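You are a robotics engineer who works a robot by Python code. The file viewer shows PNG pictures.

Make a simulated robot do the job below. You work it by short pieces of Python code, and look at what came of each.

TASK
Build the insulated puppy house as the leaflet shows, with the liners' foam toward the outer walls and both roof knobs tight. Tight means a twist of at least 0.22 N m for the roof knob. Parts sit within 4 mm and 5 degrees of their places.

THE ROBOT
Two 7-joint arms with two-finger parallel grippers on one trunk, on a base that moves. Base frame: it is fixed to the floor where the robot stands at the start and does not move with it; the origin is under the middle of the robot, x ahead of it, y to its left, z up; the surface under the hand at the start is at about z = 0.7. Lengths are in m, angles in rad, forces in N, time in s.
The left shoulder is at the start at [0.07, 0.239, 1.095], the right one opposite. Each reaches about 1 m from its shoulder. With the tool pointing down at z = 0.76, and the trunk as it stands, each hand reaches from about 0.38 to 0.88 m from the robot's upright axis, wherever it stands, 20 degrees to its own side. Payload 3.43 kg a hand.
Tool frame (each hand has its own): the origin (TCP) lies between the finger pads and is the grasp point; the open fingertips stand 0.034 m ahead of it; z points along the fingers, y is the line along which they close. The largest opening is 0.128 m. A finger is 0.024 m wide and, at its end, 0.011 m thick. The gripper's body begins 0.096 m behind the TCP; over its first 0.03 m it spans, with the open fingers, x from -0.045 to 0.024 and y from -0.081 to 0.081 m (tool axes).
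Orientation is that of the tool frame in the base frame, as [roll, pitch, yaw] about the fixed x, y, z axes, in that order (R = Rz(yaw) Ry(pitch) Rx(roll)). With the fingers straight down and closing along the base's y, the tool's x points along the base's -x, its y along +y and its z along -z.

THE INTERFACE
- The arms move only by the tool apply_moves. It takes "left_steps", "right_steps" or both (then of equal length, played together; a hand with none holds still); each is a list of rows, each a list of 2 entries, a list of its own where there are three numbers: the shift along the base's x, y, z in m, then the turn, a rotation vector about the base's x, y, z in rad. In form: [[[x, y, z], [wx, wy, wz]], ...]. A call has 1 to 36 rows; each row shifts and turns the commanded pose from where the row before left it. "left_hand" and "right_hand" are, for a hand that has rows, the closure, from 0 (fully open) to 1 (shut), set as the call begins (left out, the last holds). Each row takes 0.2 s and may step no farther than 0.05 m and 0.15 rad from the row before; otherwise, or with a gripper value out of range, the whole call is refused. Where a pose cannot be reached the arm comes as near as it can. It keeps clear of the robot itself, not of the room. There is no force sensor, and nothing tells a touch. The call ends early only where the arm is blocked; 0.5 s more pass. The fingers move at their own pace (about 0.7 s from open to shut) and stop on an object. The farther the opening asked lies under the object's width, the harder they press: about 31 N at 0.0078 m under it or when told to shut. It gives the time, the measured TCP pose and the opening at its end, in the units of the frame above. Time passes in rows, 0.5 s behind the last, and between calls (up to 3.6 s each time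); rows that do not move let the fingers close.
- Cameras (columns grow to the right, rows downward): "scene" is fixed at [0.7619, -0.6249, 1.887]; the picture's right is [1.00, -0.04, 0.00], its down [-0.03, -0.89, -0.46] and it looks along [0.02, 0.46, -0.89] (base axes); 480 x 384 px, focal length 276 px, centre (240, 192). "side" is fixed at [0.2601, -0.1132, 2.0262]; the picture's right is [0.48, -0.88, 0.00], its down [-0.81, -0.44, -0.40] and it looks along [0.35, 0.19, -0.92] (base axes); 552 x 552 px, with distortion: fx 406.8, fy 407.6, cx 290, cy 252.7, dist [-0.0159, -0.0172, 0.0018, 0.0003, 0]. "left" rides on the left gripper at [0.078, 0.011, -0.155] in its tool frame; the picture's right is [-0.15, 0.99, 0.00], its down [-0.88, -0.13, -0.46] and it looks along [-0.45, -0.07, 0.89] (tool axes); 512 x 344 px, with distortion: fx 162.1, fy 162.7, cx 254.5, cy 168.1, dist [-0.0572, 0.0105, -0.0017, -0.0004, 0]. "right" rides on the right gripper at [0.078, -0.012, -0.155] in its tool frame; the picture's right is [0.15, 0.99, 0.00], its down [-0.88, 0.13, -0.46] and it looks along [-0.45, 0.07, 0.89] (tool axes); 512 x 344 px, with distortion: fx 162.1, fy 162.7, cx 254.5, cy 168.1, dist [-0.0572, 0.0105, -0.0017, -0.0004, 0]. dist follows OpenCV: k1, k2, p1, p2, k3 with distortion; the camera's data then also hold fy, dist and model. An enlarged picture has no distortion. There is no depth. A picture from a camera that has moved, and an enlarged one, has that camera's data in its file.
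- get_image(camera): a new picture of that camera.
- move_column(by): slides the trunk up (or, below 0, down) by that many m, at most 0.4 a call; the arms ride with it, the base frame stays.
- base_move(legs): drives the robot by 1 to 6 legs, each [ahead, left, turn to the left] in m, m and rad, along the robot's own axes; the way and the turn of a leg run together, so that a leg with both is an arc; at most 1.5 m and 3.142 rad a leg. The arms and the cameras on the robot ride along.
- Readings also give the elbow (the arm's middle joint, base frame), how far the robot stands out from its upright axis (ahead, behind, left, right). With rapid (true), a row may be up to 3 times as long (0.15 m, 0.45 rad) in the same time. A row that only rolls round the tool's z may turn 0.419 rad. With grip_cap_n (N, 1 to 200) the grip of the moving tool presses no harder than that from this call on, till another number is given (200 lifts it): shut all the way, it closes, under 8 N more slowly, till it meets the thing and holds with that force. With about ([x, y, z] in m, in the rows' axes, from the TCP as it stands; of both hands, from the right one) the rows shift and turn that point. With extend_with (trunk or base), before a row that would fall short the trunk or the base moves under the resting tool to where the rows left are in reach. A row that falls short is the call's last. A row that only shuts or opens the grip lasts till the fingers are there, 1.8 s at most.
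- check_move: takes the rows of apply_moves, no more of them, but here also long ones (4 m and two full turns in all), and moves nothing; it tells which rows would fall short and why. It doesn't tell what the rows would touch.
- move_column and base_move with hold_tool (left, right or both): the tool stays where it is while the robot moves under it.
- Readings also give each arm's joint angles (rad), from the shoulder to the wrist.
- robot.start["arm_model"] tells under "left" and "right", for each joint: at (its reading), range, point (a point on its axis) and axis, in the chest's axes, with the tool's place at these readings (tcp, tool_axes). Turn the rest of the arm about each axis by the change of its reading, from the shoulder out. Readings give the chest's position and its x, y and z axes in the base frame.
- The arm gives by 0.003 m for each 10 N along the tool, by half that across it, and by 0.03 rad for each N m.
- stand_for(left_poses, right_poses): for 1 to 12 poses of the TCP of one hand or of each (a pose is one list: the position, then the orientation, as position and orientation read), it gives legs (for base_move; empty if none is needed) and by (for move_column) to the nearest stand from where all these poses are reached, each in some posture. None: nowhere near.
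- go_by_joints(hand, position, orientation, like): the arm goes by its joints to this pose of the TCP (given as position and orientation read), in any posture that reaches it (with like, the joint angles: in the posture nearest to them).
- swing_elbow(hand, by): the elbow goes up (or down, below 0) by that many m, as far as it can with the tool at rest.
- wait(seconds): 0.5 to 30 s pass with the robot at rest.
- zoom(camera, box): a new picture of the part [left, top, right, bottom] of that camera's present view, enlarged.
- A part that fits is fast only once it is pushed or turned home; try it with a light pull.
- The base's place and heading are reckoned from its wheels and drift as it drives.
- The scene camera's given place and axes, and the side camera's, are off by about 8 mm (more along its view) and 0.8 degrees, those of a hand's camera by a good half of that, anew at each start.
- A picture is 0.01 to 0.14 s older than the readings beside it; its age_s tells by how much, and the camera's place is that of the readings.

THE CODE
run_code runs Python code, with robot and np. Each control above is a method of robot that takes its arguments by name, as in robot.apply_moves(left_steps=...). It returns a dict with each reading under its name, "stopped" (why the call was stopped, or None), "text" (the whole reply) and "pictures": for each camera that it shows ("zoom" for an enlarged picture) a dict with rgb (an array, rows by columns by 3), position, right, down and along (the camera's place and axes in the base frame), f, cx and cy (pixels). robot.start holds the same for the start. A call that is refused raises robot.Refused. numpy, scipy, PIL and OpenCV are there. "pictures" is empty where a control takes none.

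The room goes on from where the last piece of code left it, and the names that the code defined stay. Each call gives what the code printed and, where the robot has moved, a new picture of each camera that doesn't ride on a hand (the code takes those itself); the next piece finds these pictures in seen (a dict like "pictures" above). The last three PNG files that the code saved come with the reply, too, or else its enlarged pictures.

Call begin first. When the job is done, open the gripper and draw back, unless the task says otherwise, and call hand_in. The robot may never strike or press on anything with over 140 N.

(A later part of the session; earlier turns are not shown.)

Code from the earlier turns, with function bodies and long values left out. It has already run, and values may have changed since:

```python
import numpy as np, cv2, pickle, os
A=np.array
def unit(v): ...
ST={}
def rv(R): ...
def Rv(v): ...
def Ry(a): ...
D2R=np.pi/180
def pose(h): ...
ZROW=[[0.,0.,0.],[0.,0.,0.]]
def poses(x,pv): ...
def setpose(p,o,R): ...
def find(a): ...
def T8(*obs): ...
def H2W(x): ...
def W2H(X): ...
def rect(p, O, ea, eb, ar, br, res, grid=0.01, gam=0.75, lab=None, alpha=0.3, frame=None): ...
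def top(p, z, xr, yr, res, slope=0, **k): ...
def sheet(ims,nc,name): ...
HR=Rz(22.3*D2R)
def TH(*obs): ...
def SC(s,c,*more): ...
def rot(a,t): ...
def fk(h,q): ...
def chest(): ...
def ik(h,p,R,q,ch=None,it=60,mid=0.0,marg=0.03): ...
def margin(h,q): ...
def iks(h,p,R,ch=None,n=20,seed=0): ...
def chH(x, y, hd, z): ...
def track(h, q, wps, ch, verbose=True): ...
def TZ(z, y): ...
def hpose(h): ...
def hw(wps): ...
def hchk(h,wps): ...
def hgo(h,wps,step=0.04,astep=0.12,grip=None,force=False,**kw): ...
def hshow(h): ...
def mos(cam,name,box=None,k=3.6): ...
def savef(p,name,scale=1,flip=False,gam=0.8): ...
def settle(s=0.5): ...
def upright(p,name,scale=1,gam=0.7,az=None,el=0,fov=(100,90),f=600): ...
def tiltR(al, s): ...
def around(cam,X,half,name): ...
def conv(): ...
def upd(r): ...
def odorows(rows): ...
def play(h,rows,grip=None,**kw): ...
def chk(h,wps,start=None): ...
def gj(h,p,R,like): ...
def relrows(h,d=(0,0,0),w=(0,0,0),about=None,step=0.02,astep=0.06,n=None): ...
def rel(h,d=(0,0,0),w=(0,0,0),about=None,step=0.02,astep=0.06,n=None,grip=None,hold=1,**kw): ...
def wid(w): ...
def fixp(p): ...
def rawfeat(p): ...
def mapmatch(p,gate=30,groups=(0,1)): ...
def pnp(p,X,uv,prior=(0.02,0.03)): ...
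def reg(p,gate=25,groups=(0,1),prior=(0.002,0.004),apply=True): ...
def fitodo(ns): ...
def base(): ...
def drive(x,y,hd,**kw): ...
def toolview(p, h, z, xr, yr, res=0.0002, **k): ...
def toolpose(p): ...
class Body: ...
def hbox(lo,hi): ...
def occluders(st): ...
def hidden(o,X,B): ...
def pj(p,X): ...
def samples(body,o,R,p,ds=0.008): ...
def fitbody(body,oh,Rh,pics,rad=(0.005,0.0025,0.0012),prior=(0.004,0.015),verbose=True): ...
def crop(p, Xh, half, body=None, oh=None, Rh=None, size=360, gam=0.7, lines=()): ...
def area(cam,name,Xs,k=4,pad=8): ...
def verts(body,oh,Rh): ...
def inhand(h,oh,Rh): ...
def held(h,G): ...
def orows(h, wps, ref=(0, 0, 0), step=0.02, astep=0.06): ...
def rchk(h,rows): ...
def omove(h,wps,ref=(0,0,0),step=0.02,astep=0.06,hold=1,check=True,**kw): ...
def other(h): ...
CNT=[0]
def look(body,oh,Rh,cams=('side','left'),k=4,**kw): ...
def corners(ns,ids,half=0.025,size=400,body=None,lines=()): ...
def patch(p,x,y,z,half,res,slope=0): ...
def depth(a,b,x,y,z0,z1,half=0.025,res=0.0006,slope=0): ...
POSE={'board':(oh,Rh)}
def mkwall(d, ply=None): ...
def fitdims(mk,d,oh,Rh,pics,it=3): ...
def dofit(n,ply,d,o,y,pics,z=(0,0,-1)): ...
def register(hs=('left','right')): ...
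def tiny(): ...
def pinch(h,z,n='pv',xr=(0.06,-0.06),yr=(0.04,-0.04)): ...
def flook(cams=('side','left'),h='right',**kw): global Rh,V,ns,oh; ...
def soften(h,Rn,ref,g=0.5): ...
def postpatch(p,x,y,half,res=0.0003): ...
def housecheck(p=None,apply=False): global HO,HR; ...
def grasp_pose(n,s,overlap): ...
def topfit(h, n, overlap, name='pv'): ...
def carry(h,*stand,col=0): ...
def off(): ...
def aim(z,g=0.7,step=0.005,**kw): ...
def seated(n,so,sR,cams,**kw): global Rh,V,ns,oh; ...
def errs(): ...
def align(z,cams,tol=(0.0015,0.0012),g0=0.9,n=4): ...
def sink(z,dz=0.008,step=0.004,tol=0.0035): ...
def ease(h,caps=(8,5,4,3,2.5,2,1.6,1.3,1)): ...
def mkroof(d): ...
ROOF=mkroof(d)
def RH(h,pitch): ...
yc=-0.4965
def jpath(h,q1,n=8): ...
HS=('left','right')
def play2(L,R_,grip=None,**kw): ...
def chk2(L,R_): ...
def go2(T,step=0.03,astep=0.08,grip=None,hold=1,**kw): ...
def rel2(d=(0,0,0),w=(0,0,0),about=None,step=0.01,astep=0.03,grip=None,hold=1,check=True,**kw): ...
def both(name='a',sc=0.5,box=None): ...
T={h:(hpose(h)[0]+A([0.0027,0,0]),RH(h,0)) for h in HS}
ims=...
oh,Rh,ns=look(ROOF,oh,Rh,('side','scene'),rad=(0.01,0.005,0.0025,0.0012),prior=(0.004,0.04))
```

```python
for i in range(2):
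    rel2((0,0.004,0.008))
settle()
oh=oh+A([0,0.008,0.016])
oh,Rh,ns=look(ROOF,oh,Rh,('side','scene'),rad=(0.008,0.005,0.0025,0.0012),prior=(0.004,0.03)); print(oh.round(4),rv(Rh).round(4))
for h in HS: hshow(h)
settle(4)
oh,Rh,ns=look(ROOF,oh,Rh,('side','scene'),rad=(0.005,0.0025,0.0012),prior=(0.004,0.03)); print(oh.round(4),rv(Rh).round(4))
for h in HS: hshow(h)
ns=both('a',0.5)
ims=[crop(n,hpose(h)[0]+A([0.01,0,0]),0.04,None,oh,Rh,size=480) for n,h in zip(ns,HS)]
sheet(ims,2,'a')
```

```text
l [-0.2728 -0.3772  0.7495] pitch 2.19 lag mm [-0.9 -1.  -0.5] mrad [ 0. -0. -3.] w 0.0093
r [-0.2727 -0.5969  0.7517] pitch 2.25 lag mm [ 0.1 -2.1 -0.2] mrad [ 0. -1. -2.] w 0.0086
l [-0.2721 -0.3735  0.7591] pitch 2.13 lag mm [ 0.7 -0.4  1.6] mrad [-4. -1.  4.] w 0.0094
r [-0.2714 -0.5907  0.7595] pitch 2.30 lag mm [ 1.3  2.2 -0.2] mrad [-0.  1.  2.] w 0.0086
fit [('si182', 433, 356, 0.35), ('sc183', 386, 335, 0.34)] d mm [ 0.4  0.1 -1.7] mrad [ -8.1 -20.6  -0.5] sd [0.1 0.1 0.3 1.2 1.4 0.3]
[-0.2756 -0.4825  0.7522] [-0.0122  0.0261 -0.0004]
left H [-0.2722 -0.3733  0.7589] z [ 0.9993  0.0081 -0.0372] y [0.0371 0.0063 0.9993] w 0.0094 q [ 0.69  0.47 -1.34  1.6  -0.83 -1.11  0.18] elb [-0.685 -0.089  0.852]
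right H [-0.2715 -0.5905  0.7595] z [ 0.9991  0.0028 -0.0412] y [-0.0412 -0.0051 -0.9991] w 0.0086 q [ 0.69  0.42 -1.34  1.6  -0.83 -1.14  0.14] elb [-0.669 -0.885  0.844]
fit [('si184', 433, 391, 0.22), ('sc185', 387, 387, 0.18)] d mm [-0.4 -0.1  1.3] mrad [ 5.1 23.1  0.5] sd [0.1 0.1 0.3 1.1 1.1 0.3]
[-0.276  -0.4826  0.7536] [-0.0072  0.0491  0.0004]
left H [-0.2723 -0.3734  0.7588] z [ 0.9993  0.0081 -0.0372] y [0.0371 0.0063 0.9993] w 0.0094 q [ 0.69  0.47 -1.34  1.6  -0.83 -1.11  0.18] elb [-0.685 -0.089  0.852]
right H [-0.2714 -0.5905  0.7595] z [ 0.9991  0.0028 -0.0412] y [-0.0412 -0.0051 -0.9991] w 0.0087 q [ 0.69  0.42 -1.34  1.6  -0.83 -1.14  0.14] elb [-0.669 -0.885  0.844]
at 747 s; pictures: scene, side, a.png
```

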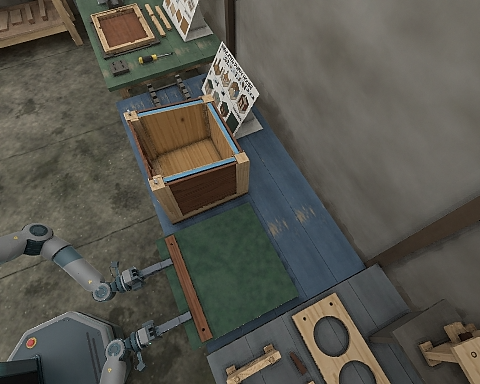

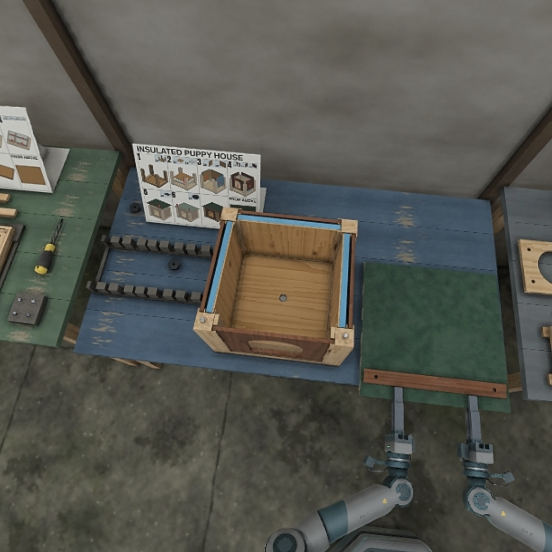

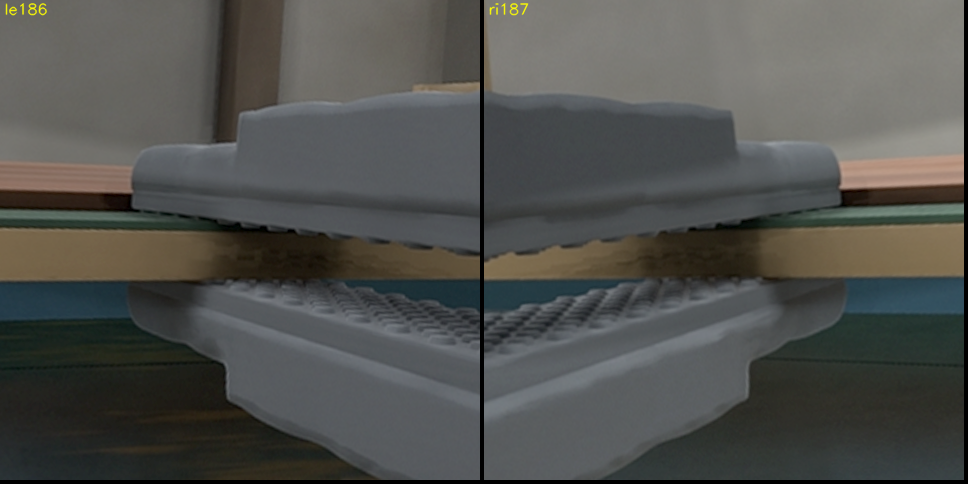

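```python
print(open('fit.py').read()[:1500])
def st2():
    for h in HS:
        p,R=hpose(h); print(' ',h[0],p.round(4),'pitch %.2f'%(-np.arcsin(R[2,2])/D2R),'w',ST[h+'_grip_width'],end='')
    print(' t',ST['time'])
upd(robot.move_column(by=0.02)); st2()
upd(robot.move_column(by=0.05)); st2()
```

```text
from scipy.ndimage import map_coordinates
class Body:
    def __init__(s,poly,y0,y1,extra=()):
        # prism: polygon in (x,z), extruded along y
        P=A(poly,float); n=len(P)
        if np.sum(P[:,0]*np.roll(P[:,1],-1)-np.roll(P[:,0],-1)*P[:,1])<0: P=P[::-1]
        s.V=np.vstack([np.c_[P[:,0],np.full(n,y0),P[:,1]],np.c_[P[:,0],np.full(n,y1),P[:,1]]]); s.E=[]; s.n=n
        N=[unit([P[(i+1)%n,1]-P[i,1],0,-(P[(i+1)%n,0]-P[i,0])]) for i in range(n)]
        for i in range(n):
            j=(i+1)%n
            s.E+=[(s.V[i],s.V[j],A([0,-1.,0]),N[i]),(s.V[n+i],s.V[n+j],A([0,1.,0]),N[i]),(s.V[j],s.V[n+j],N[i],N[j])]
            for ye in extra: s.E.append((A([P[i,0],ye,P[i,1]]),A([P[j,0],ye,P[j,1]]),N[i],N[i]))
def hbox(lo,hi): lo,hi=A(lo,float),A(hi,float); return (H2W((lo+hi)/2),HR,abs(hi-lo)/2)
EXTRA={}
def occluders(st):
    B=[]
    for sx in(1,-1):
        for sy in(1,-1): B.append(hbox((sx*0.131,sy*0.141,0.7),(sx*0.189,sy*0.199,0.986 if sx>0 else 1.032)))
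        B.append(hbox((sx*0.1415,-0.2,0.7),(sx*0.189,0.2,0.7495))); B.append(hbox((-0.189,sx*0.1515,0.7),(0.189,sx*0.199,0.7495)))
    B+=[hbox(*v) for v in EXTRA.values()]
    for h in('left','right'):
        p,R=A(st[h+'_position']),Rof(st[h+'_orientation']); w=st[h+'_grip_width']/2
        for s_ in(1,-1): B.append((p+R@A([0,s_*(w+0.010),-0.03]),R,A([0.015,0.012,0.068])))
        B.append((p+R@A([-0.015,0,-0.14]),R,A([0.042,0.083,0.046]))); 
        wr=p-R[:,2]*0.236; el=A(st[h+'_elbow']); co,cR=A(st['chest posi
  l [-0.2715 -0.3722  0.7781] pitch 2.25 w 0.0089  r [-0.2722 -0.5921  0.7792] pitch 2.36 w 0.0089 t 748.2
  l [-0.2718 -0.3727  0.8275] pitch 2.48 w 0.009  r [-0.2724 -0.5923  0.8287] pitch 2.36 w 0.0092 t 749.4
at 749 s; pictures: scene, side
```

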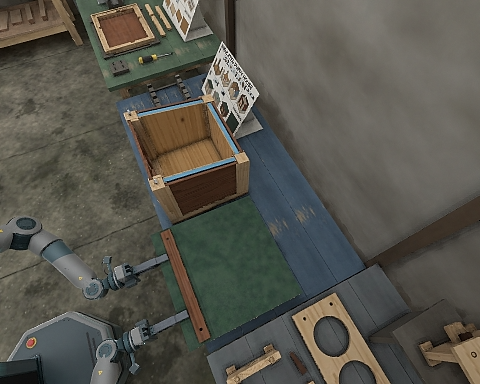

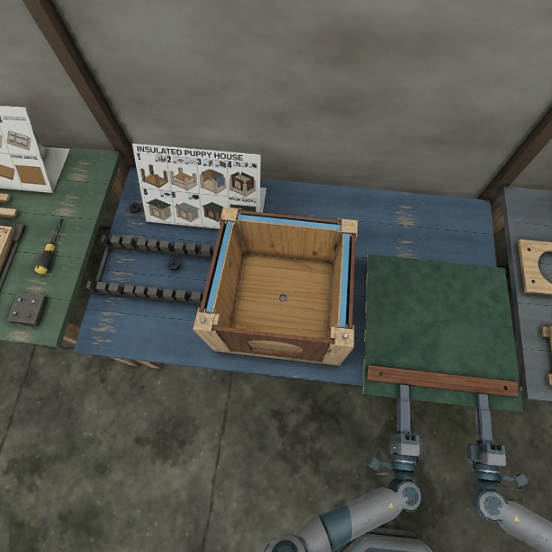

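```python
print(len(ROOF.E)); 
for e in ROOF.E[12:]: print(np.round(e[0],4),np.round(e[1],4))
```

```text
32
[ 0.0786 -0.2112  0.0197] [0.0786 0.2112 0.0197]
[ 0.0786 -0.2112  0.0197] [ 0.039  -0.2112  0.0141]
[0.0786 0.2112 0.0197] [0.039  0.2112 0.0141]
[ 0.039  -0.2112  0.0141] [0.039  0.2112 0.0141]
[0.0646 0.1759 0.0178] [0.063  0.1799 0.0176]
[0.063  0.1799 0.0176] [0.059  0.1816 0.017 ]
[0.059  0.1816 0.017 ] [0.055  0.1799 0.0164]
[0.055  0.1799 0.0164] [0.0534 0.1759 0.0162]
[0.0534 0.1759 0.0162] [0.055  0.1719 0.0164]
[0.055  0.1719 0.0164] [0.059  0.1702 0.017 ]
[0.059  0.1702 0.017 ] [0.063  0.1719 0.0176]
[0.063  0.1719 0.0176] [0.0646 0.1759 0.0178]
[ 0.0646 -0.1759  0.0178] [ 0.063  -0.1719  0.0176]
[ 0.063  -0.1719  0.0176] [ 0.059  -0.1702  0.017 ]
[ 0.059  -0.1702  0.017 ] [ 0.055  -0.1719  0.0164]
[ 0.055  -0.1719  0.0164] [ 0.0534 -0.1759  0.0162]
[ 0.0534 -0.1759  0.0162] [ 0.055  -0.1799  0.0164]
[ 0.055  -0.1799  0.0164] [ 0.059  -0.1816  0.017 ]
[ 0.059  -0.1816  0.017 ] [ 0.063  -0.1799  0.0176]
[ 0.063  -0.1799  0.0176] [ 0.0646 -0.1759  0.0178]
at 749 s; pictures: none, as the robot has not moved
```

```python
import copy
ROOF0=ROOF
ROOF=Body([(0,0),(0.4394,0),(0.4394,0.0085),(0,0.0085)],-0.222,0.222)
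ROOF.E+=[(e[0]-A([0,0,0.0010]),e[1]-A([0,0,0.0010]),e[2],e[3]) for e in ROOF0.E[12:]]
o0,R0=fitbody(ROOF,POSE['roof'][0]+A([0,0,0.001]),POSE['roof'][1],['S1','C1'],rad=(0.0025,0.0012)); print(o0.round(4),rv(R0).round(4))
def hands():
    (a,Ra),(b,Rb)=hpose('left'),hpose('right'); y=unit(a-b); x=unit(Ra[:,2]+Rb[:,2]); x=unit(x-y*(x@y)); return (a+b)/2,np.stack([x,y,np.cross(x,y)],1)
RG=[A([-0.003,0,-0.004]),Ry(0.01)]
def rlook(cams=('side','scene'),update=True):
    c,Rc=hands(); o,R=c+Rc@RG[0],Rc@RG[1]
    o,R,ns=look(ROOF,o,R,cams,rad=(0.005,0.0025,0.0012),prior=(0.004,0.02))
    o,R=fitbody(ROOF,o,R,ns,rad=(0.0025,0.0012),prior=(0.004,0.02),verbose=False)
    g=[Rc.T@(o-c),Rc.T@R]; print('roof',o.round(4),'rot',rv(R).round(4),'in hands mm',(g[0]*1000).round(1),'mrad',(rv(g[1])*1000).round(1))
    if update: RG[:]=g
    return o,R,ns
oh,Rh,ns=rlook()
upd(robot.move_column(by=0.10)); st2()
upd(robot.move_column(by=0.11)); st2()
settle(); oh,Rh,ns=rlook(); print(ST['trunk travel left (down, up)'])
```

```text
fit [('S1', 460, 449, 0.38), ('C1', 345, 345, 0.21)] d mm [0.  0.1 0.2] mrad [-0.8 -0.4 -0. ] sd [0.1 0.1 0.3 1.1 1.2 0.3]
[-0.2758 -0.4964  0.7183] [-0.0012  0.0012 -0.0017]
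fit [('si188', 433, 392, 0.21), ('sc189', 387, 386, 0.18)] d mm [-0.7  0.   0.1] mrad [1.5 4.8 3.4] sd [0.1 0.1 0.3 1.  1.  0.3]
roof [-0.276  -0.4825  0.8243] rot [-0.004   0.0569  0.0004] in hands mm [-3.7  0.  -4. ] mrad [ 1.3 14.8  3.5]
  l [-0.2723 -0.372   0.9288] pitch 2.19 w 0.0094  r [-0.2721 -0.5922  0.9285] pitch 2.25 w 0.0094 t 751.3
  l [-0.2719 -0.373   1.0373] pitch 2.30 w 0.0095  r [-0.2711 -0.5907  1.0387] pitch 2.36 w 0.0094 t 753.2
fit [('si190', 365, 342, 0.2), ('sc191', 386, 382, 0.17)] d mm [-0.2 -0.9 -0.1] mrad [-1.8 10.  -2.5] sd [0.1 0.1 0.3 0.9 0.7 0.3]
roof [-0.2754 -0.4825  1.035 ] rot [-0.0026  0.0635  0.0002] in hands mm [-3.9 -0.9 -4.1] mrad [-0.4 24.8  0.9]
[-0.912, 0.028]
at 754 s; pictures: scene, side, 2786_zoom.png, 2787_zoom.png, 2788_zoom.png
```

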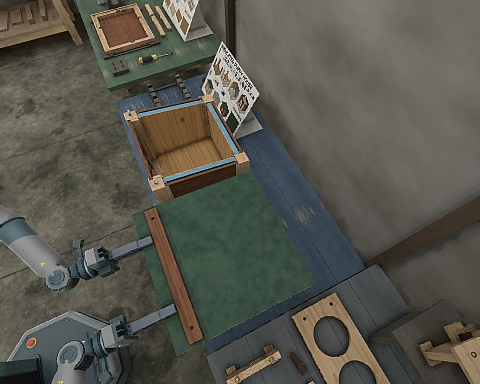

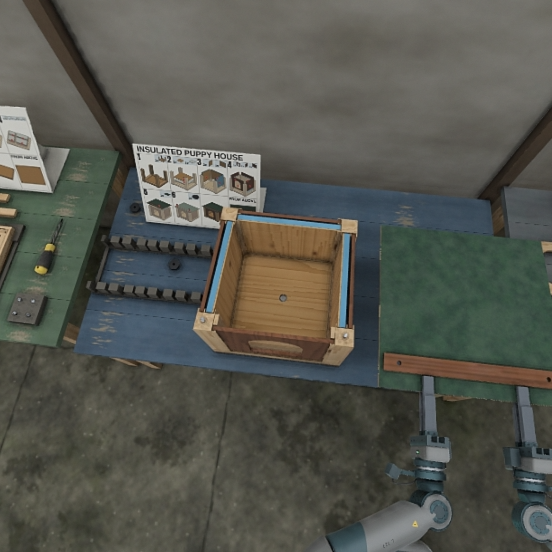

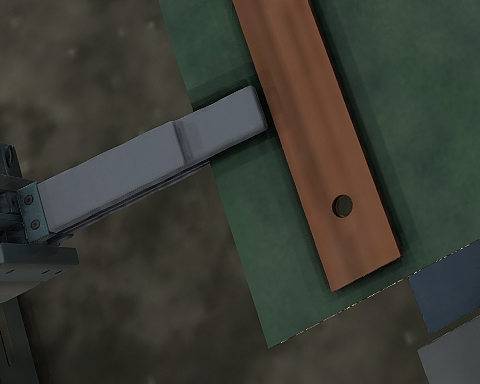

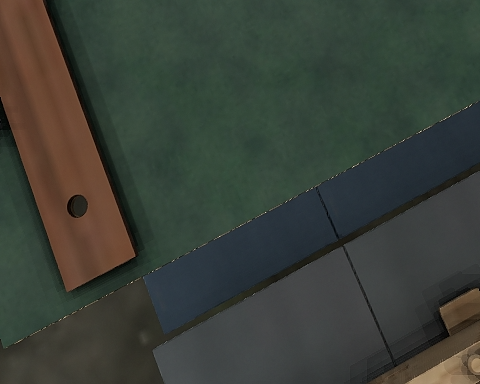

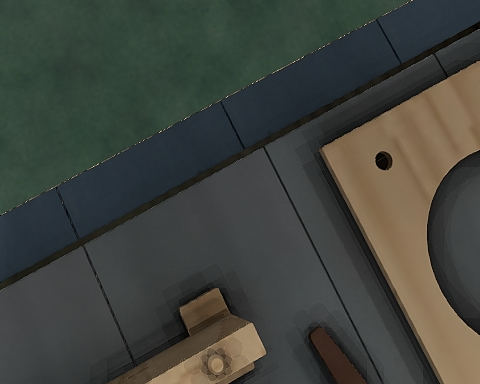

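```python
src='''
def sm2(d=(0,0,0),w=(0,0,0),about=None,n=8,hold=1,check=True,quiet=False):
    if about is None: about=(hpose('left')[0]+hpose('right')[0])/2
    s=np.linspace(0,1,n+1); s=s-np.sin(2*np.pi*s)/(2*np.pi)*0.9; dW=HR@A(d,float); wW=HR@A(w,float); rr=[]
    for h in HS:
        r0=pose(h)[0]-H2W(about); rr.append([[dW*(s[i+1]-s[i])+Rv(wW*s[i+1])@r0-Rv(wW*s[i])@r0,wW*(s[i+1]-s[i])] for i in range(n)])
    L,R_=rr
    if check: chk2(L,R_)
    ex={h:(hpose(h)[0]+HR.T@np.sum([r[0] for r in rows],0),Rv(w)@hpose(h)[1]) for h,rows in zip(HS,(L,R_))}
    r=play2(L+[ZROW]*hold,R_)
    for h in HS:
        p,R=hpose(h); print(h[0],p.round(4),'pitch %.2f'%(-np.arcsin(R[2,2])/D2R),'lag mm',((p-ex[h][0])*1000).round(1),'mrad',(rv(R@ex[h][1].T)*1000).round(1),'w',ST[h+'_grip_width'])
    return r
'''
open('two.py','a').write(src); exec(src)
sm2((0,0,0.09),(0,-0.02,0),n=14)
settle(); oh,Rh,ns=rlook()
for h in HS: hshow(h)
both('a',0.5)
```

```text
l [-0.2709 -0.3716  1.1276] pitch -0.68 lag mm [ 0.4 -0.1 -1.1] mrad [  0.3 -30.    0. ] w 0.0098
r [-0.272  -0.5919  1.129 ] pitch -0.73 lag mm [-0.6 -0.2 -0.2] mrad [ -1.  -32.   -0.8] w 0.0098
fit [('si192', 318, 285, 0.19), ('sc193', 387, 382, 0.15)] d mm [ 0.5  0.6 -0.3] mrad [3.  9.1 2.3] sd [0.1 0.1 0.3 1.  0.7 0.3]
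roof [-0.2747 -0.482   1.1237] rot [-0.0043  0.021  -0.001 ] in hands mm [-3.4 -0.3 -4.4] mrad [ 2.5 33.8  3.3]
left H [-0.2709 -0.3716  1.1274] z [0.9999 0.0054 0.0098] y [-0.0098  0.0009  1.    ] w 0.0098 q [ 0.76  0.52 -1.31  1.79 -0.74 -1.18  0.03] elb [-0.663 -0.072  1.154]
right H [-0.2718 -0.5919  1.1289] z [ 0.9999 -0.0009  0.0158] y [ 0.0158 -0.009  -0.9998] w 0.0099 q [ 0.75  0.46 -1.3   1.78 -0.75 -1.22 -0.  ] elb [-0.652 -0.9    1.15 ]
at 758 s; pictures: scene, side, a.png
```

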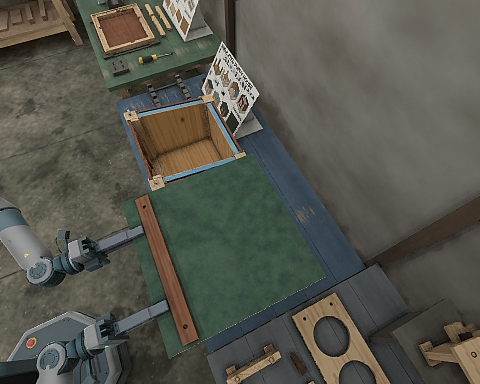

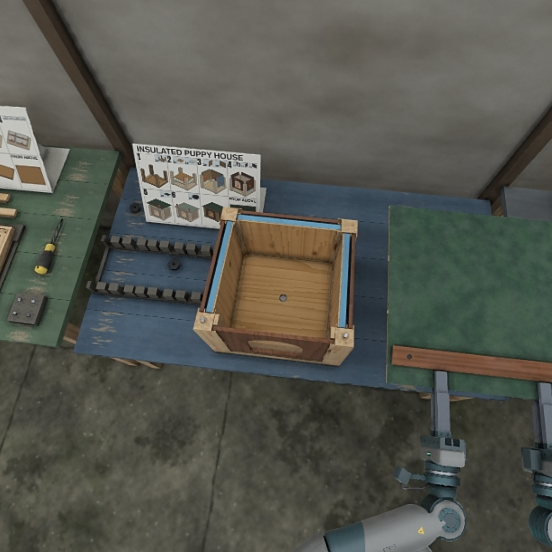

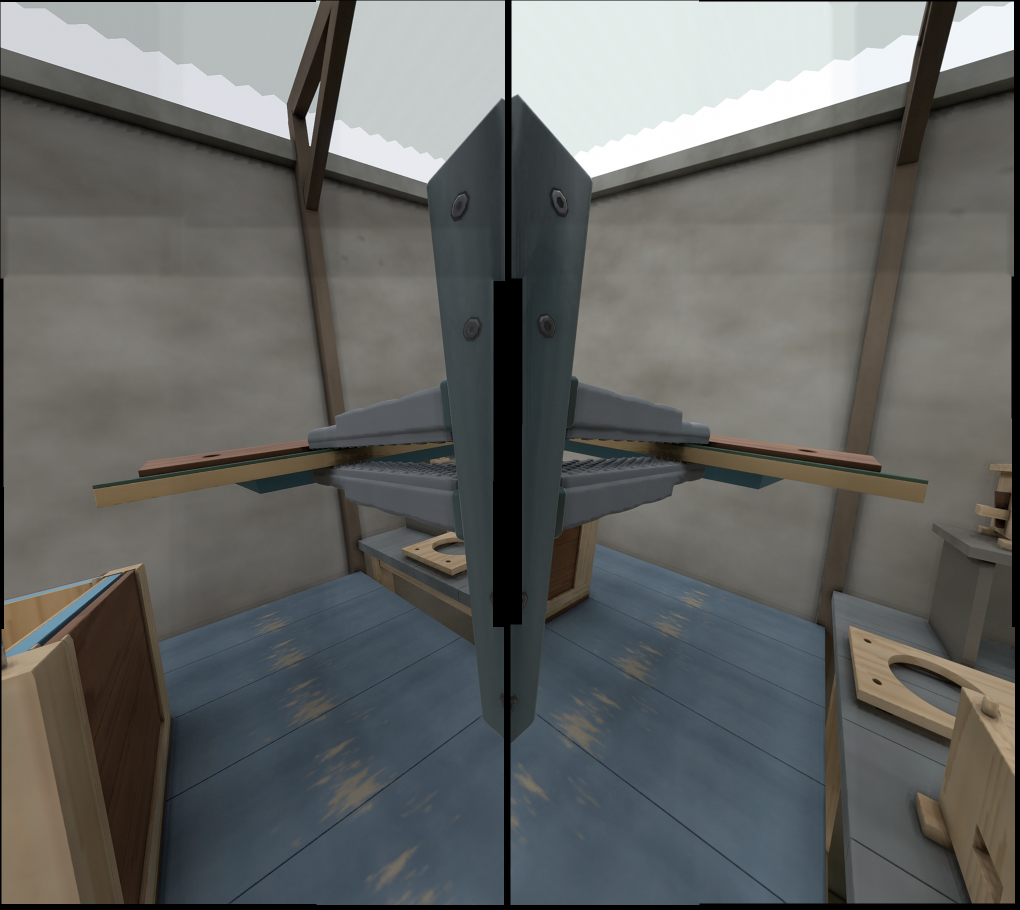

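```python
b=base(); drive(b[0]+0.047,b[1]+0.482,b[2]); st2()
settle(); 
c,Rc=hands(); o,R=c+Rc@RG[0],Rc@RG[1]
o,R,ns=look(ROOF,o,R,('side','scene'),rad=(0.012,0.008,0.005,0.0025,0.0012),prior=(0.01,0.03))
o,R=fitbody(ROOF,o,R,ns,rad=(0.005,0.0025,0.0012),prior=(0.004,0.02)); print(o.round(4),rv(R).round(4), 'hands',c.round(4),rv(Rc).round(4))
V=ROOF.V; oh,Rh=o,R
ims=[crop(n,o+R@A(v),0.035,ROOF,o,R,size=300) for n in ns for v in [(0.03,0.195,0.01),(0.03,-0.195,0.01),(0.43,0.21,0.01),(0.43,-0.21,0.01)]]
sheet(ims,4,'a')
hn=both('b',0.5)
```

```text
base [-0.958 -0.013  0.468] None
  l [-0.2271  0.1141  1.1287] pitch -0.79 w 0.0102  r [-0.2278 -0.1052  1.1285] pitch -1.02 w 0.0101 t 760.6
fit [('si196', 382, 330, 0.16), ('sc197', 391, 388, 0.21)] d mm [1.9 2.8 1. ] mrad [-1.8  8.1 -3.4] sd [0.1 0.1 0.2 0.5 0.6 0.3]
fit [('si196', 382, 330, 0.16), ('sc197', 391, 388, 0.21)] d mm [ 0. -0.  0.] mrad [-0.  0. -0.] sd [0.1 0.1 0.2 0.5 0.6 0.3]
[-0.2281  0.008   1.1222] [-0.0047  0.0266  0.0008] hands [-0.2266  0.0055  1.1257] [-0.0055 -0.0153  0.001 ]
at 761 s; pictures: scene, side, a.png, b.png
```

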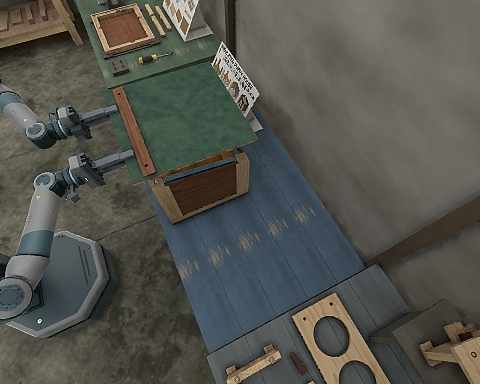

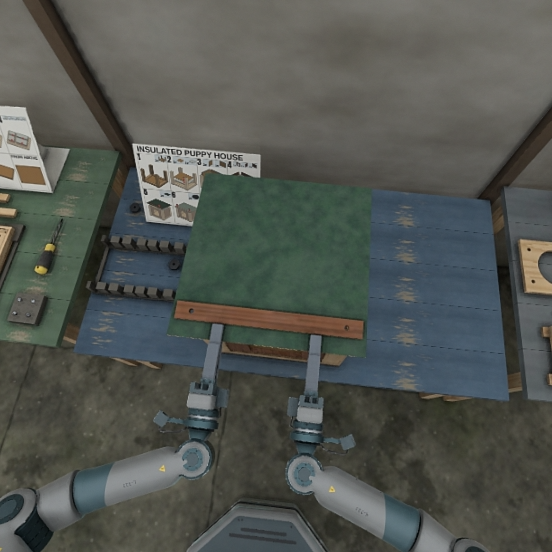

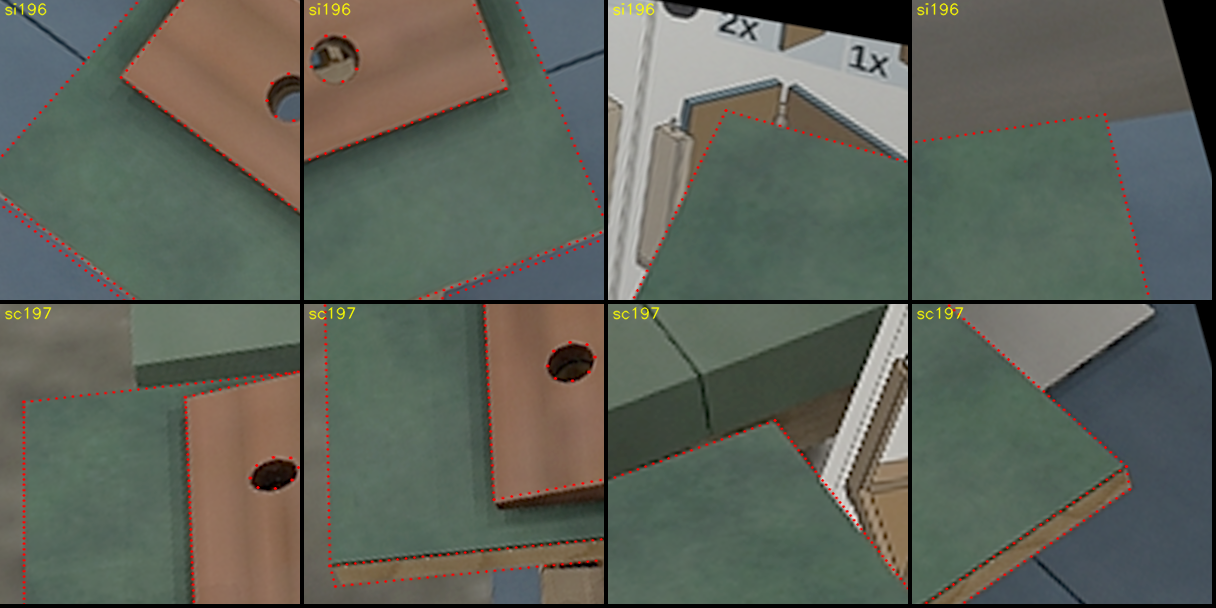

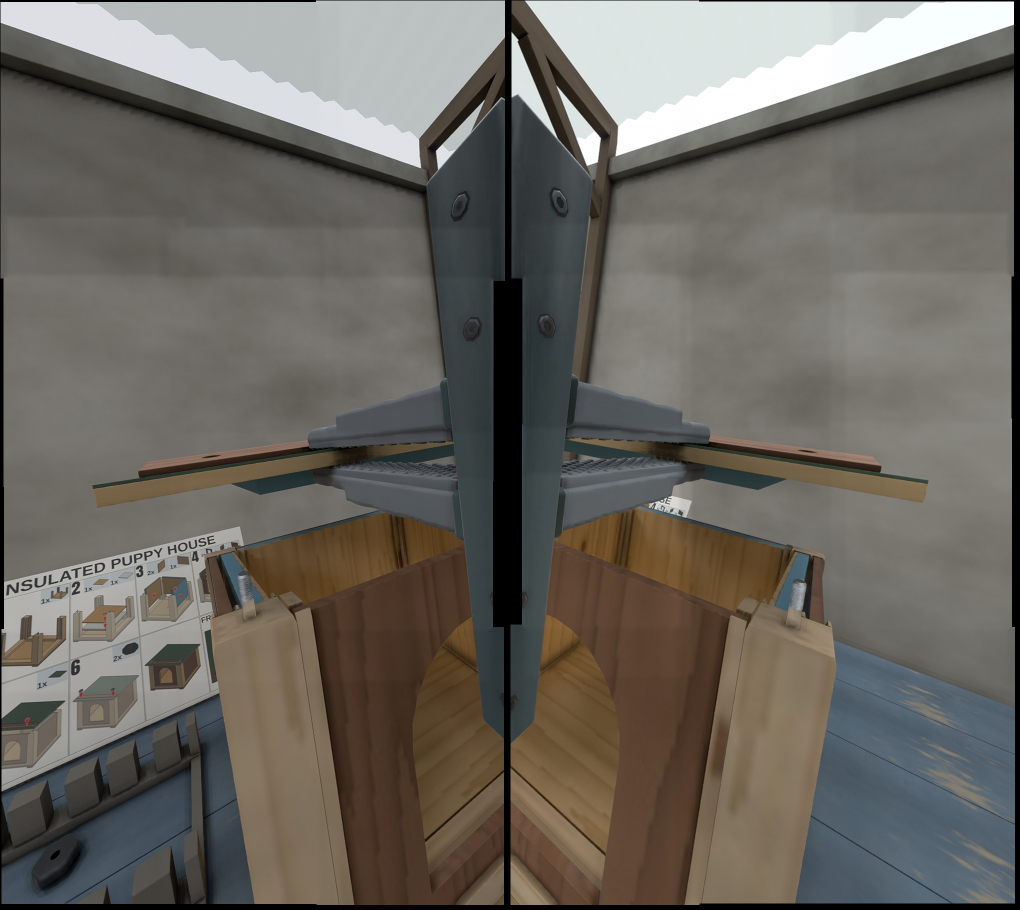

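```python
RG[:]=[Rc.T@(oh-c),Rc.T@Rh]
HB=A([0.0614,0,0]); XS=-0.1658
def rmove(z,pitch,gain=1.0,n=8,dx=0,dy=0,lat=True):
    p=oh+Rh@HB; w=rv(Ry(pitch)@Rh.T); d=A([XS+dx,dy,z])-p
    d[:2]*=gain*lat; w[[0,2]]*=gain*lat
    sm2(d,w,about=p,n=n)
def holes():
    for s in(1,-1): print('  hole',s,((oh+Rh@A([0.0614,s*0.1759,0])-A([XS,s*0.1759,1.057]))*1000).round(1),end='')
    print('  back over wall %.1f'%(((oh+Rh@A([0.415,0,0]))@A([0.14,0,1])-1.005)*1000))
def studview(name='a',half=0.025):
    ns=[]
    ims=[]
    for h,s in zip(HS,(1,-1)):
        CNT[0]+=1; n='%s%d'%(h[:2],CNT[0]); X=A([XS,s*0.1759,1.05]); area(h,n,[X+A(v)*0.035 for v in[(0,1,1),(0,-1,1),(0,1,-1),(0,-1,-1)]],k=5); ns.append(n)
        ims.append(crop(n,X,half,size=400))
    for s in(1,-1):
        CNT[0]+=1; n='si%d'%CNT[0]; X=oh+Rh@A([0.059,s*0.1759,0.016]); area('side',n,[X+A(v)*0.025 for v in[(1,1,0),(1,-1,0),(-1,1,0),(-1,-1,0)]],k=6)
        ims.append(top(n,X[2],(XS-0.016,XS+0.016),(s*0.1759-0.016,s*0.1759+0.016),0.00008,grid=0.005,alpha=0.15))
    sheet(ims,2,name)
rmove(1.069,0.115,n=14); settle()
oh,Rh,ns=rlook(); holes(); studview()
```

```text
l [-0.2264  0.1062  1.0815] pitch 4.14 lag mm [-1.4 -1.   2.2] mrad [-1.1 -2.4 -0.6] w 0.0104
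r [-0.2265 -0.1115  1.083 ] pitch 4.19 lag mm [-1.6  0.7  3.6] mrad [-1.7  1.6  2.9] w 0.0106
fit [('si200', 381, 332, 0.17), ('sc201', 392, 390, 0.23)] d mm [ 0.4 -0.2 -0.2] mrad [ 7.  13.9  2.7] sd [0.1 0.1 0.2 0.5 0.6 0.3]
roof [-0.228  -0.0004  1.079 ] rot [0.0003 0.1275 0.0017] in hands mm [-1.2  2.3 -3.6] mrad [ 7.5 55.8  3.4]
  hole 1 [-1.6 -0.3 14.3]  hole -1 [-1.  -0.3 14.1]  back over wall 46.9
at 766 s; pictures: scene, side, a.png
```

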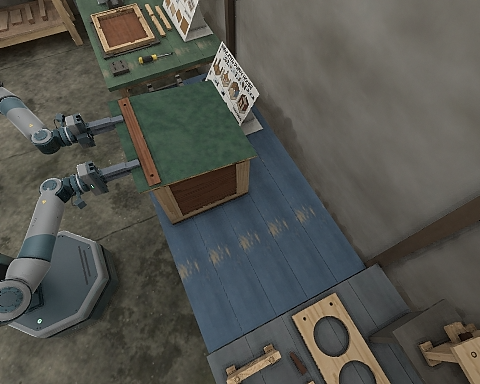

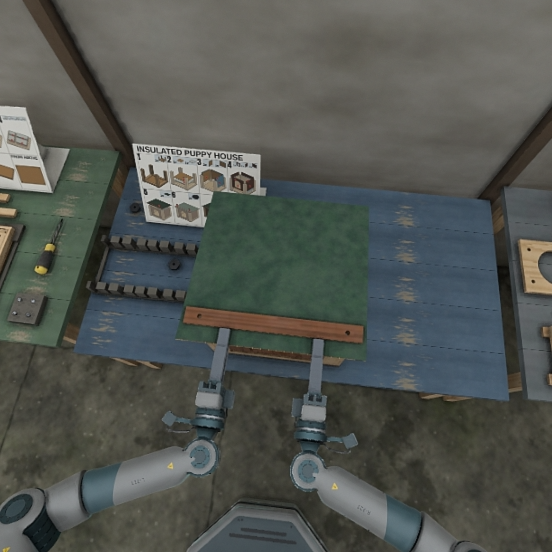

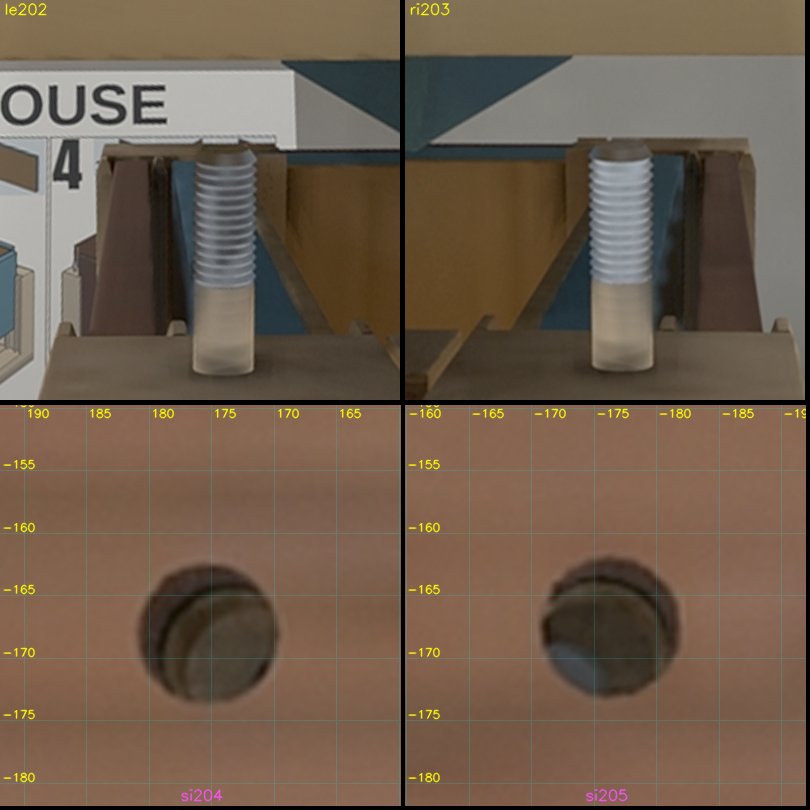

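```python
rmove(1.060,0.125,n=4,dx=0.0003,dy=0.0001); settle()
oh,Rh,ns=rlook(); holes(); studview()
```

```text
l [-0.2237  0.109   1.0724] pitch 4.19 lag mm [1.  2.2 2.1] mrad [ 1.4  3.5 -3.3] w 0.0104
r [-0.2256 -0.1114  1.072 ] pitch 4.08 lag mm [-0.3 -0.3 -0. ] mrad [0.4 2.5 0.7] w 0.0106
fit [('si206', 380, 336, 0.18), ('sc207', 385, 384, 0.22)] d mm [-0.4 -0.9 -0.6] mrad [-9.3  0.9  5. ] sd [0.1 0.1 0.2 0.6 0.6 0.3]
roof [-0.2267  0.0005  1.0678] rot [ 0.0013  0.1289 -0.0024] in hands mm [-1.5  1.4 -4.2] mrad [-2.3 56.7  7.5]
  hole 1 [0.5 0.3 3.1]  hole -1 [-0.4  0.3  2.7]  back over wall 35.4
at 767 s; pictures: scene, side, a.png
```

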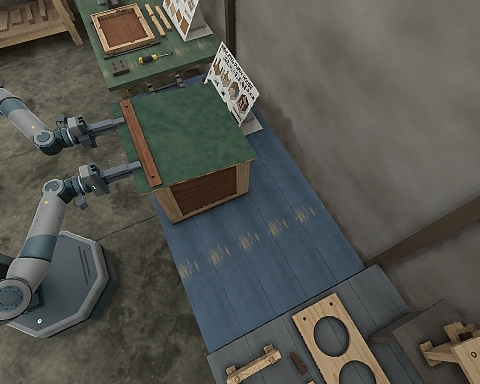

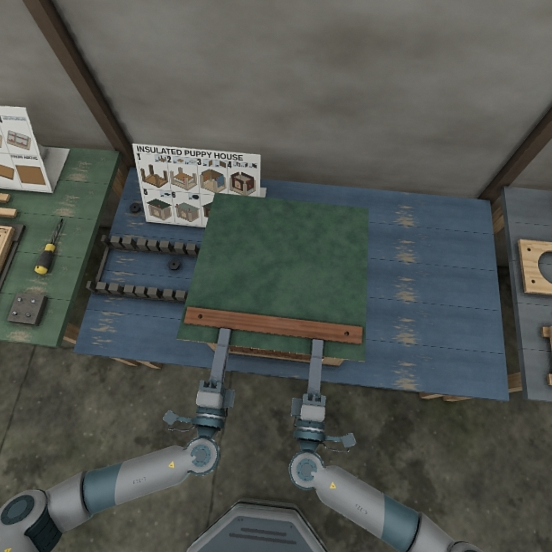

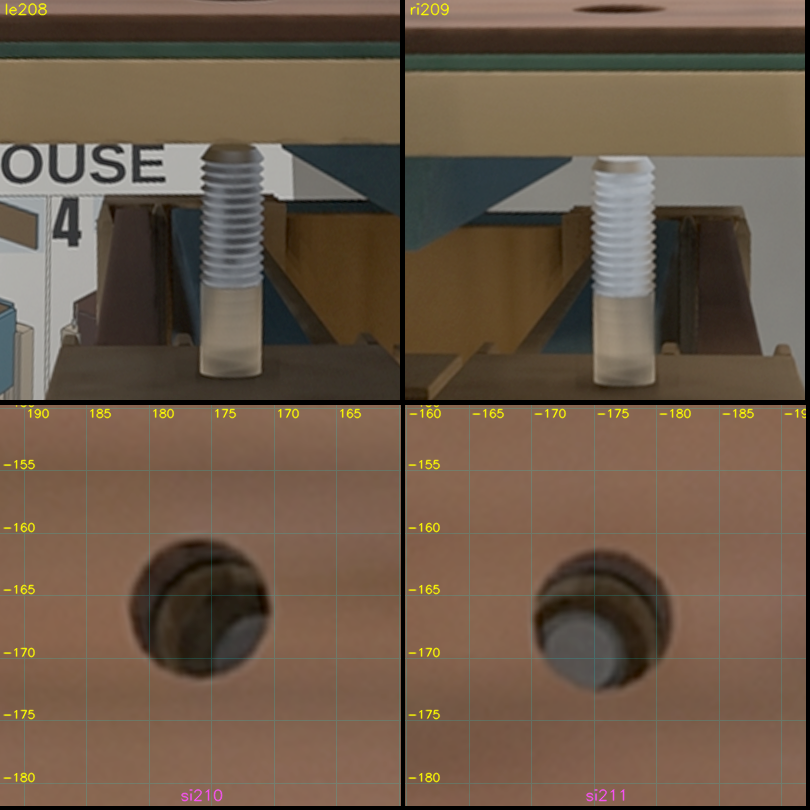

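```python
sm2((0.0004,0,-0.010),n=4); settle()
oh,Rh,ns=rlook(); holes(); studview()
```

```text
l [-0.2231  0.1079  1.0613] pitch 4.25 lag mm [ 0.3 -1.4 -0.9] mrad [-2.  0.  4.] w 0.0105
r [-0.2246 -0.1112  1.0617] pitch 4.02 lag mm [ 1.1 -0.1  0.1] mrad [1. 0. 2.] w 0.0107
fit [('si212', 380, 333, 0.16), ('sc213', 385, 384, 0.24)] d mm [-0.3  0.2  0.6] mrad [ 5.6  1.3 -1.8] sd [0.1 0.1 0.2 0.6 0.6 0.3]
roof [-0.2259 -0.0001  1.058 ] rot [ 0.0019  0.1297 -0.0009] in hands mm [-1.8  1.6 -3.6] mrad [ 3.5 58.1  6.3]
  hole 1 [ 1.  -0.1 -6.6]  hole -1 [ 0.6 -0.1 -7.2]  back over wall 25.3
at 769 s; pictures: scene, side, a.png
```

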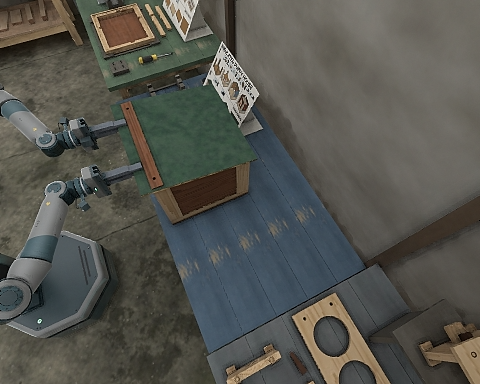

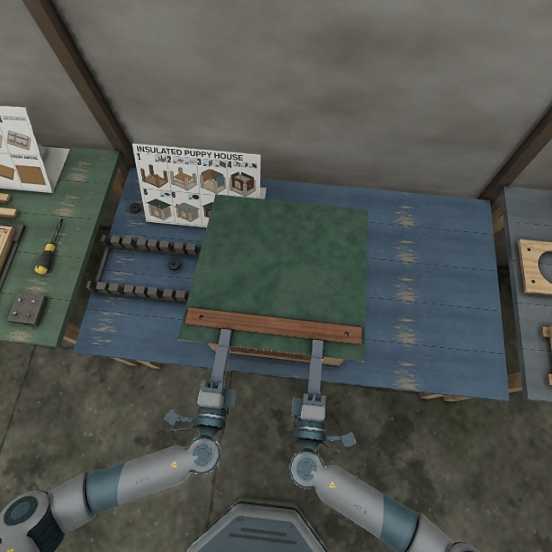

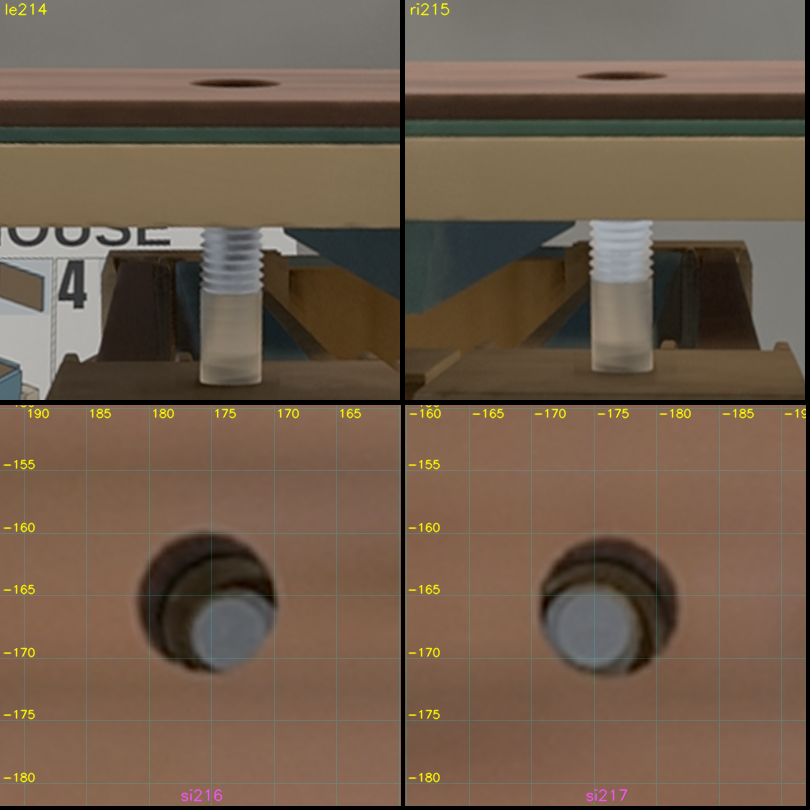

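```python
sm2((-0.0003,0,-0.011),(0,0.005,0),about=oh+Rh@HB,n=5)
oh,Rh,ns=rlook(); holes()
if abs(rv(Rh)[1]-0.135)<0.015 and (oh+Rh@HB)[2]<1.042:
    sm2((0,0,-0.007),n=4); settle()
    oh,Rh,ns=rlook(); holes()
studview()
```

```text
l [-0.2241  0.1072  1.0507] pitch 4.37 lag mm [-0.8 -0.7  0.1] mrad [-3. -2. -1.] w 0.0105
r [-0.2249 -0.1108  1.0507] pitch 4.14 lag mm [-0.1  0.5 -0.4] mrad [-1. -3. -0.] w 0.0107
fit [('si218', 380, 335, 0.19), ('sc219', 391, 391, 0.2)] d mm [0.3 0.4 0.3] mrad [-5.7  1.4 -5.3] sd [0.1 0.1 0.2 0.6 0.6 0.3]
roof [-0.2263  0.0002  1.0475] rot [-0.0014  0.1336 -0.0033] in hands mm [-1.5  2.  -3.3] mrad [-1.7 59.4  0.4]
  hole 1 [  0.9  -0.  -18. ]  hole -1 [ -0.2  -0.  -17.4]  back over wall 13.1
l [-0.225   0.1072  1.0435] pitch 4.42 lag mm [-0.9 -0.1 -0.2] mrad [2. 1. 3.] w 0.0105
r [-0.2256 -0.1114  1.0444] pitch 4.08 lag mm [-0.7 -0.6  0.7] mrad [ 1. -1.  2.] w 0.011
fit [('si220', 381, 338, 0.18), ('sc221', 391, 382, 0.2)] d mm [ 0.9  0.2 -0.1] mrad [4.8 0.7 3.2] sd [0.1 0.1 0.2 0.6 0.6 0.3]
roof [-0.2262  0.0001  1.0406] rot [-0.001   0.1344  0.0009] in hands mm [-0.6  2.2 -3.3] mrad [ 2.8 60.2  4.1]
  hole 1 [  0.3   0.1 -24.8]  hole -1 [  0.6   0.1 -24.5]  back over wall 5.9
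at 772 s; pictures: scene, side, a.png
```

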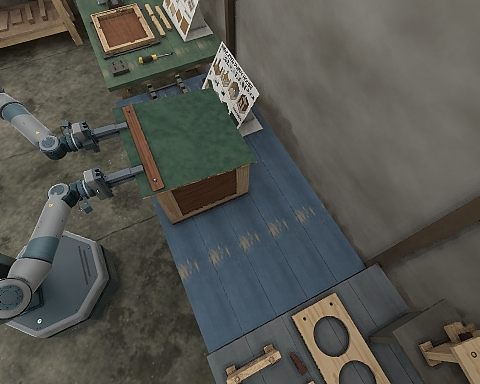

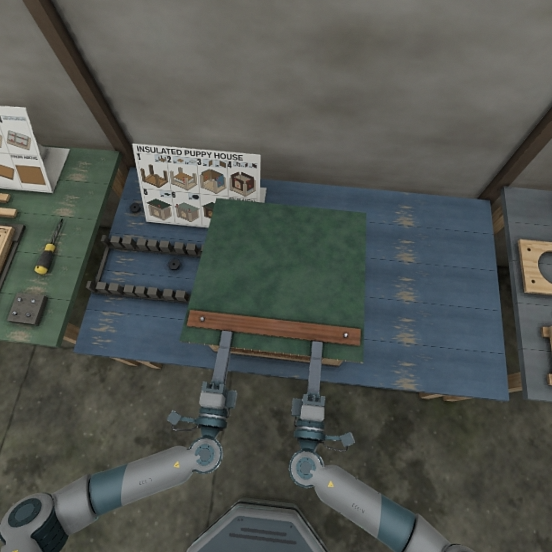

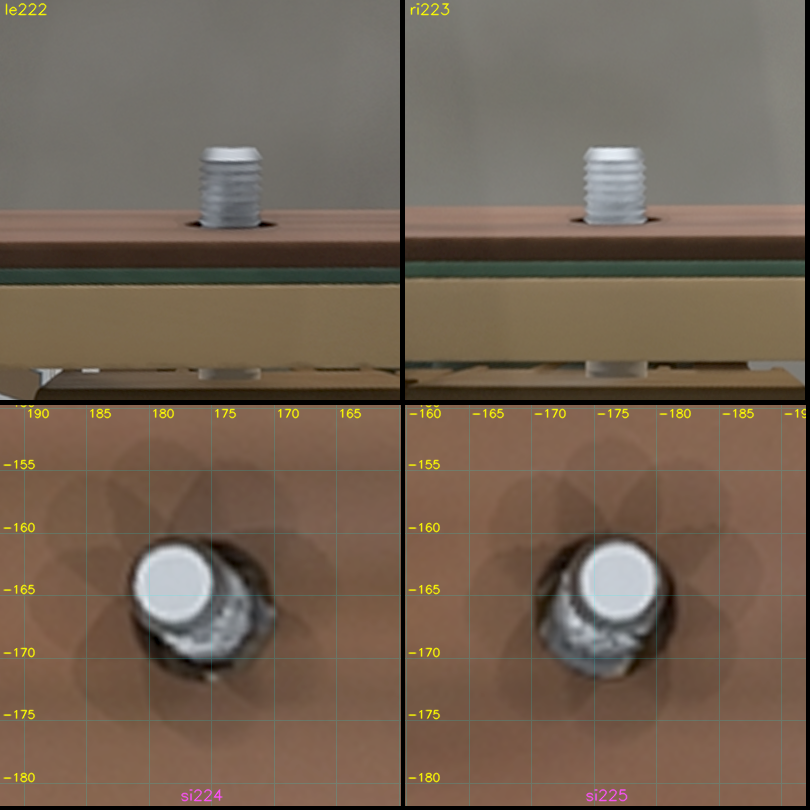

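```python
sm2((0,0,-0.003),(0,0.012,0),about=oh+Rh@HB,n=4)
oh,Rh,ns=rlook(); holes()
sm2((0,0,-0.0005),(0,0.05,0),about=oh+Rh@A([0.03,0,0.003]),n=6); settle()
oh,Rh,ns=rlook(); holes()
studview()
```

```text
l [-0.2251  0.1076  1.0403] pitch 4.65 lag mm [-0.3  0.5 -0.8] mrad [-1. -8. -2.] w 0.0106
r [-0.2255 -0.1111  1.0414] pitch 4.65 lag mm [-0.   0.3 -0.6] mrad [-2. -2. -0.] w 0.011
fit [('si226', 380, 338, 0.17), ('sc227', 391, 385, 0.21)] d mm [-0.4 -0.3  1. ] mrad [ 0.4  0.9 -1.4] sd [0.1 0.1 0.2 0.6 0.6 0.3]
roof [-0.2266  0.0002  1.0386] rot [-0.0015  0.1423  0.0005] in hands mm [-1.1  1.9 -2.3] mrad [ 3.3 61.1  2.7]
  hole 1 [ -0.2   0.2 -27.3]  hole -1 [  0.1   0.2 -26.8]  back over wall 0.6
l [-0.2237  0.1079  1.0423] pitch 7.57 lag mm [1.2 0.3 1.1] mrad [-0.   1.   0.3] w 0.0085
r [-0.2255 -0.1114  1.0417] pitch 7.75 lag mm [-0.3 -0.3 -0.6] mrad [ 3.8  4.  -0.1] w 0.0089
fit [('si228', 381, 335, 0.18), ('sc229', 381, 378, 0.22)] d mm [-0.9 -0.3 -1.7] mrad [ -5.9 -53.3   5.2] sd [0.1 0.1 0.2 0.6 0.6 0.3]
roof [-0.2269 -0.0002  1.0382] rot [ 0.0008  0.1425 -0.0008] in hands mm [-1.8  1.6 -4.1] mrad [-3.   7.8  7.2]
  hole 1 [ -0.2  -0.2 -27.3]  hole -1 [ -0.5  -0.2 -27.6]  back over wall 0.1
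at 776 s; pictures: scene, side, a.png
```

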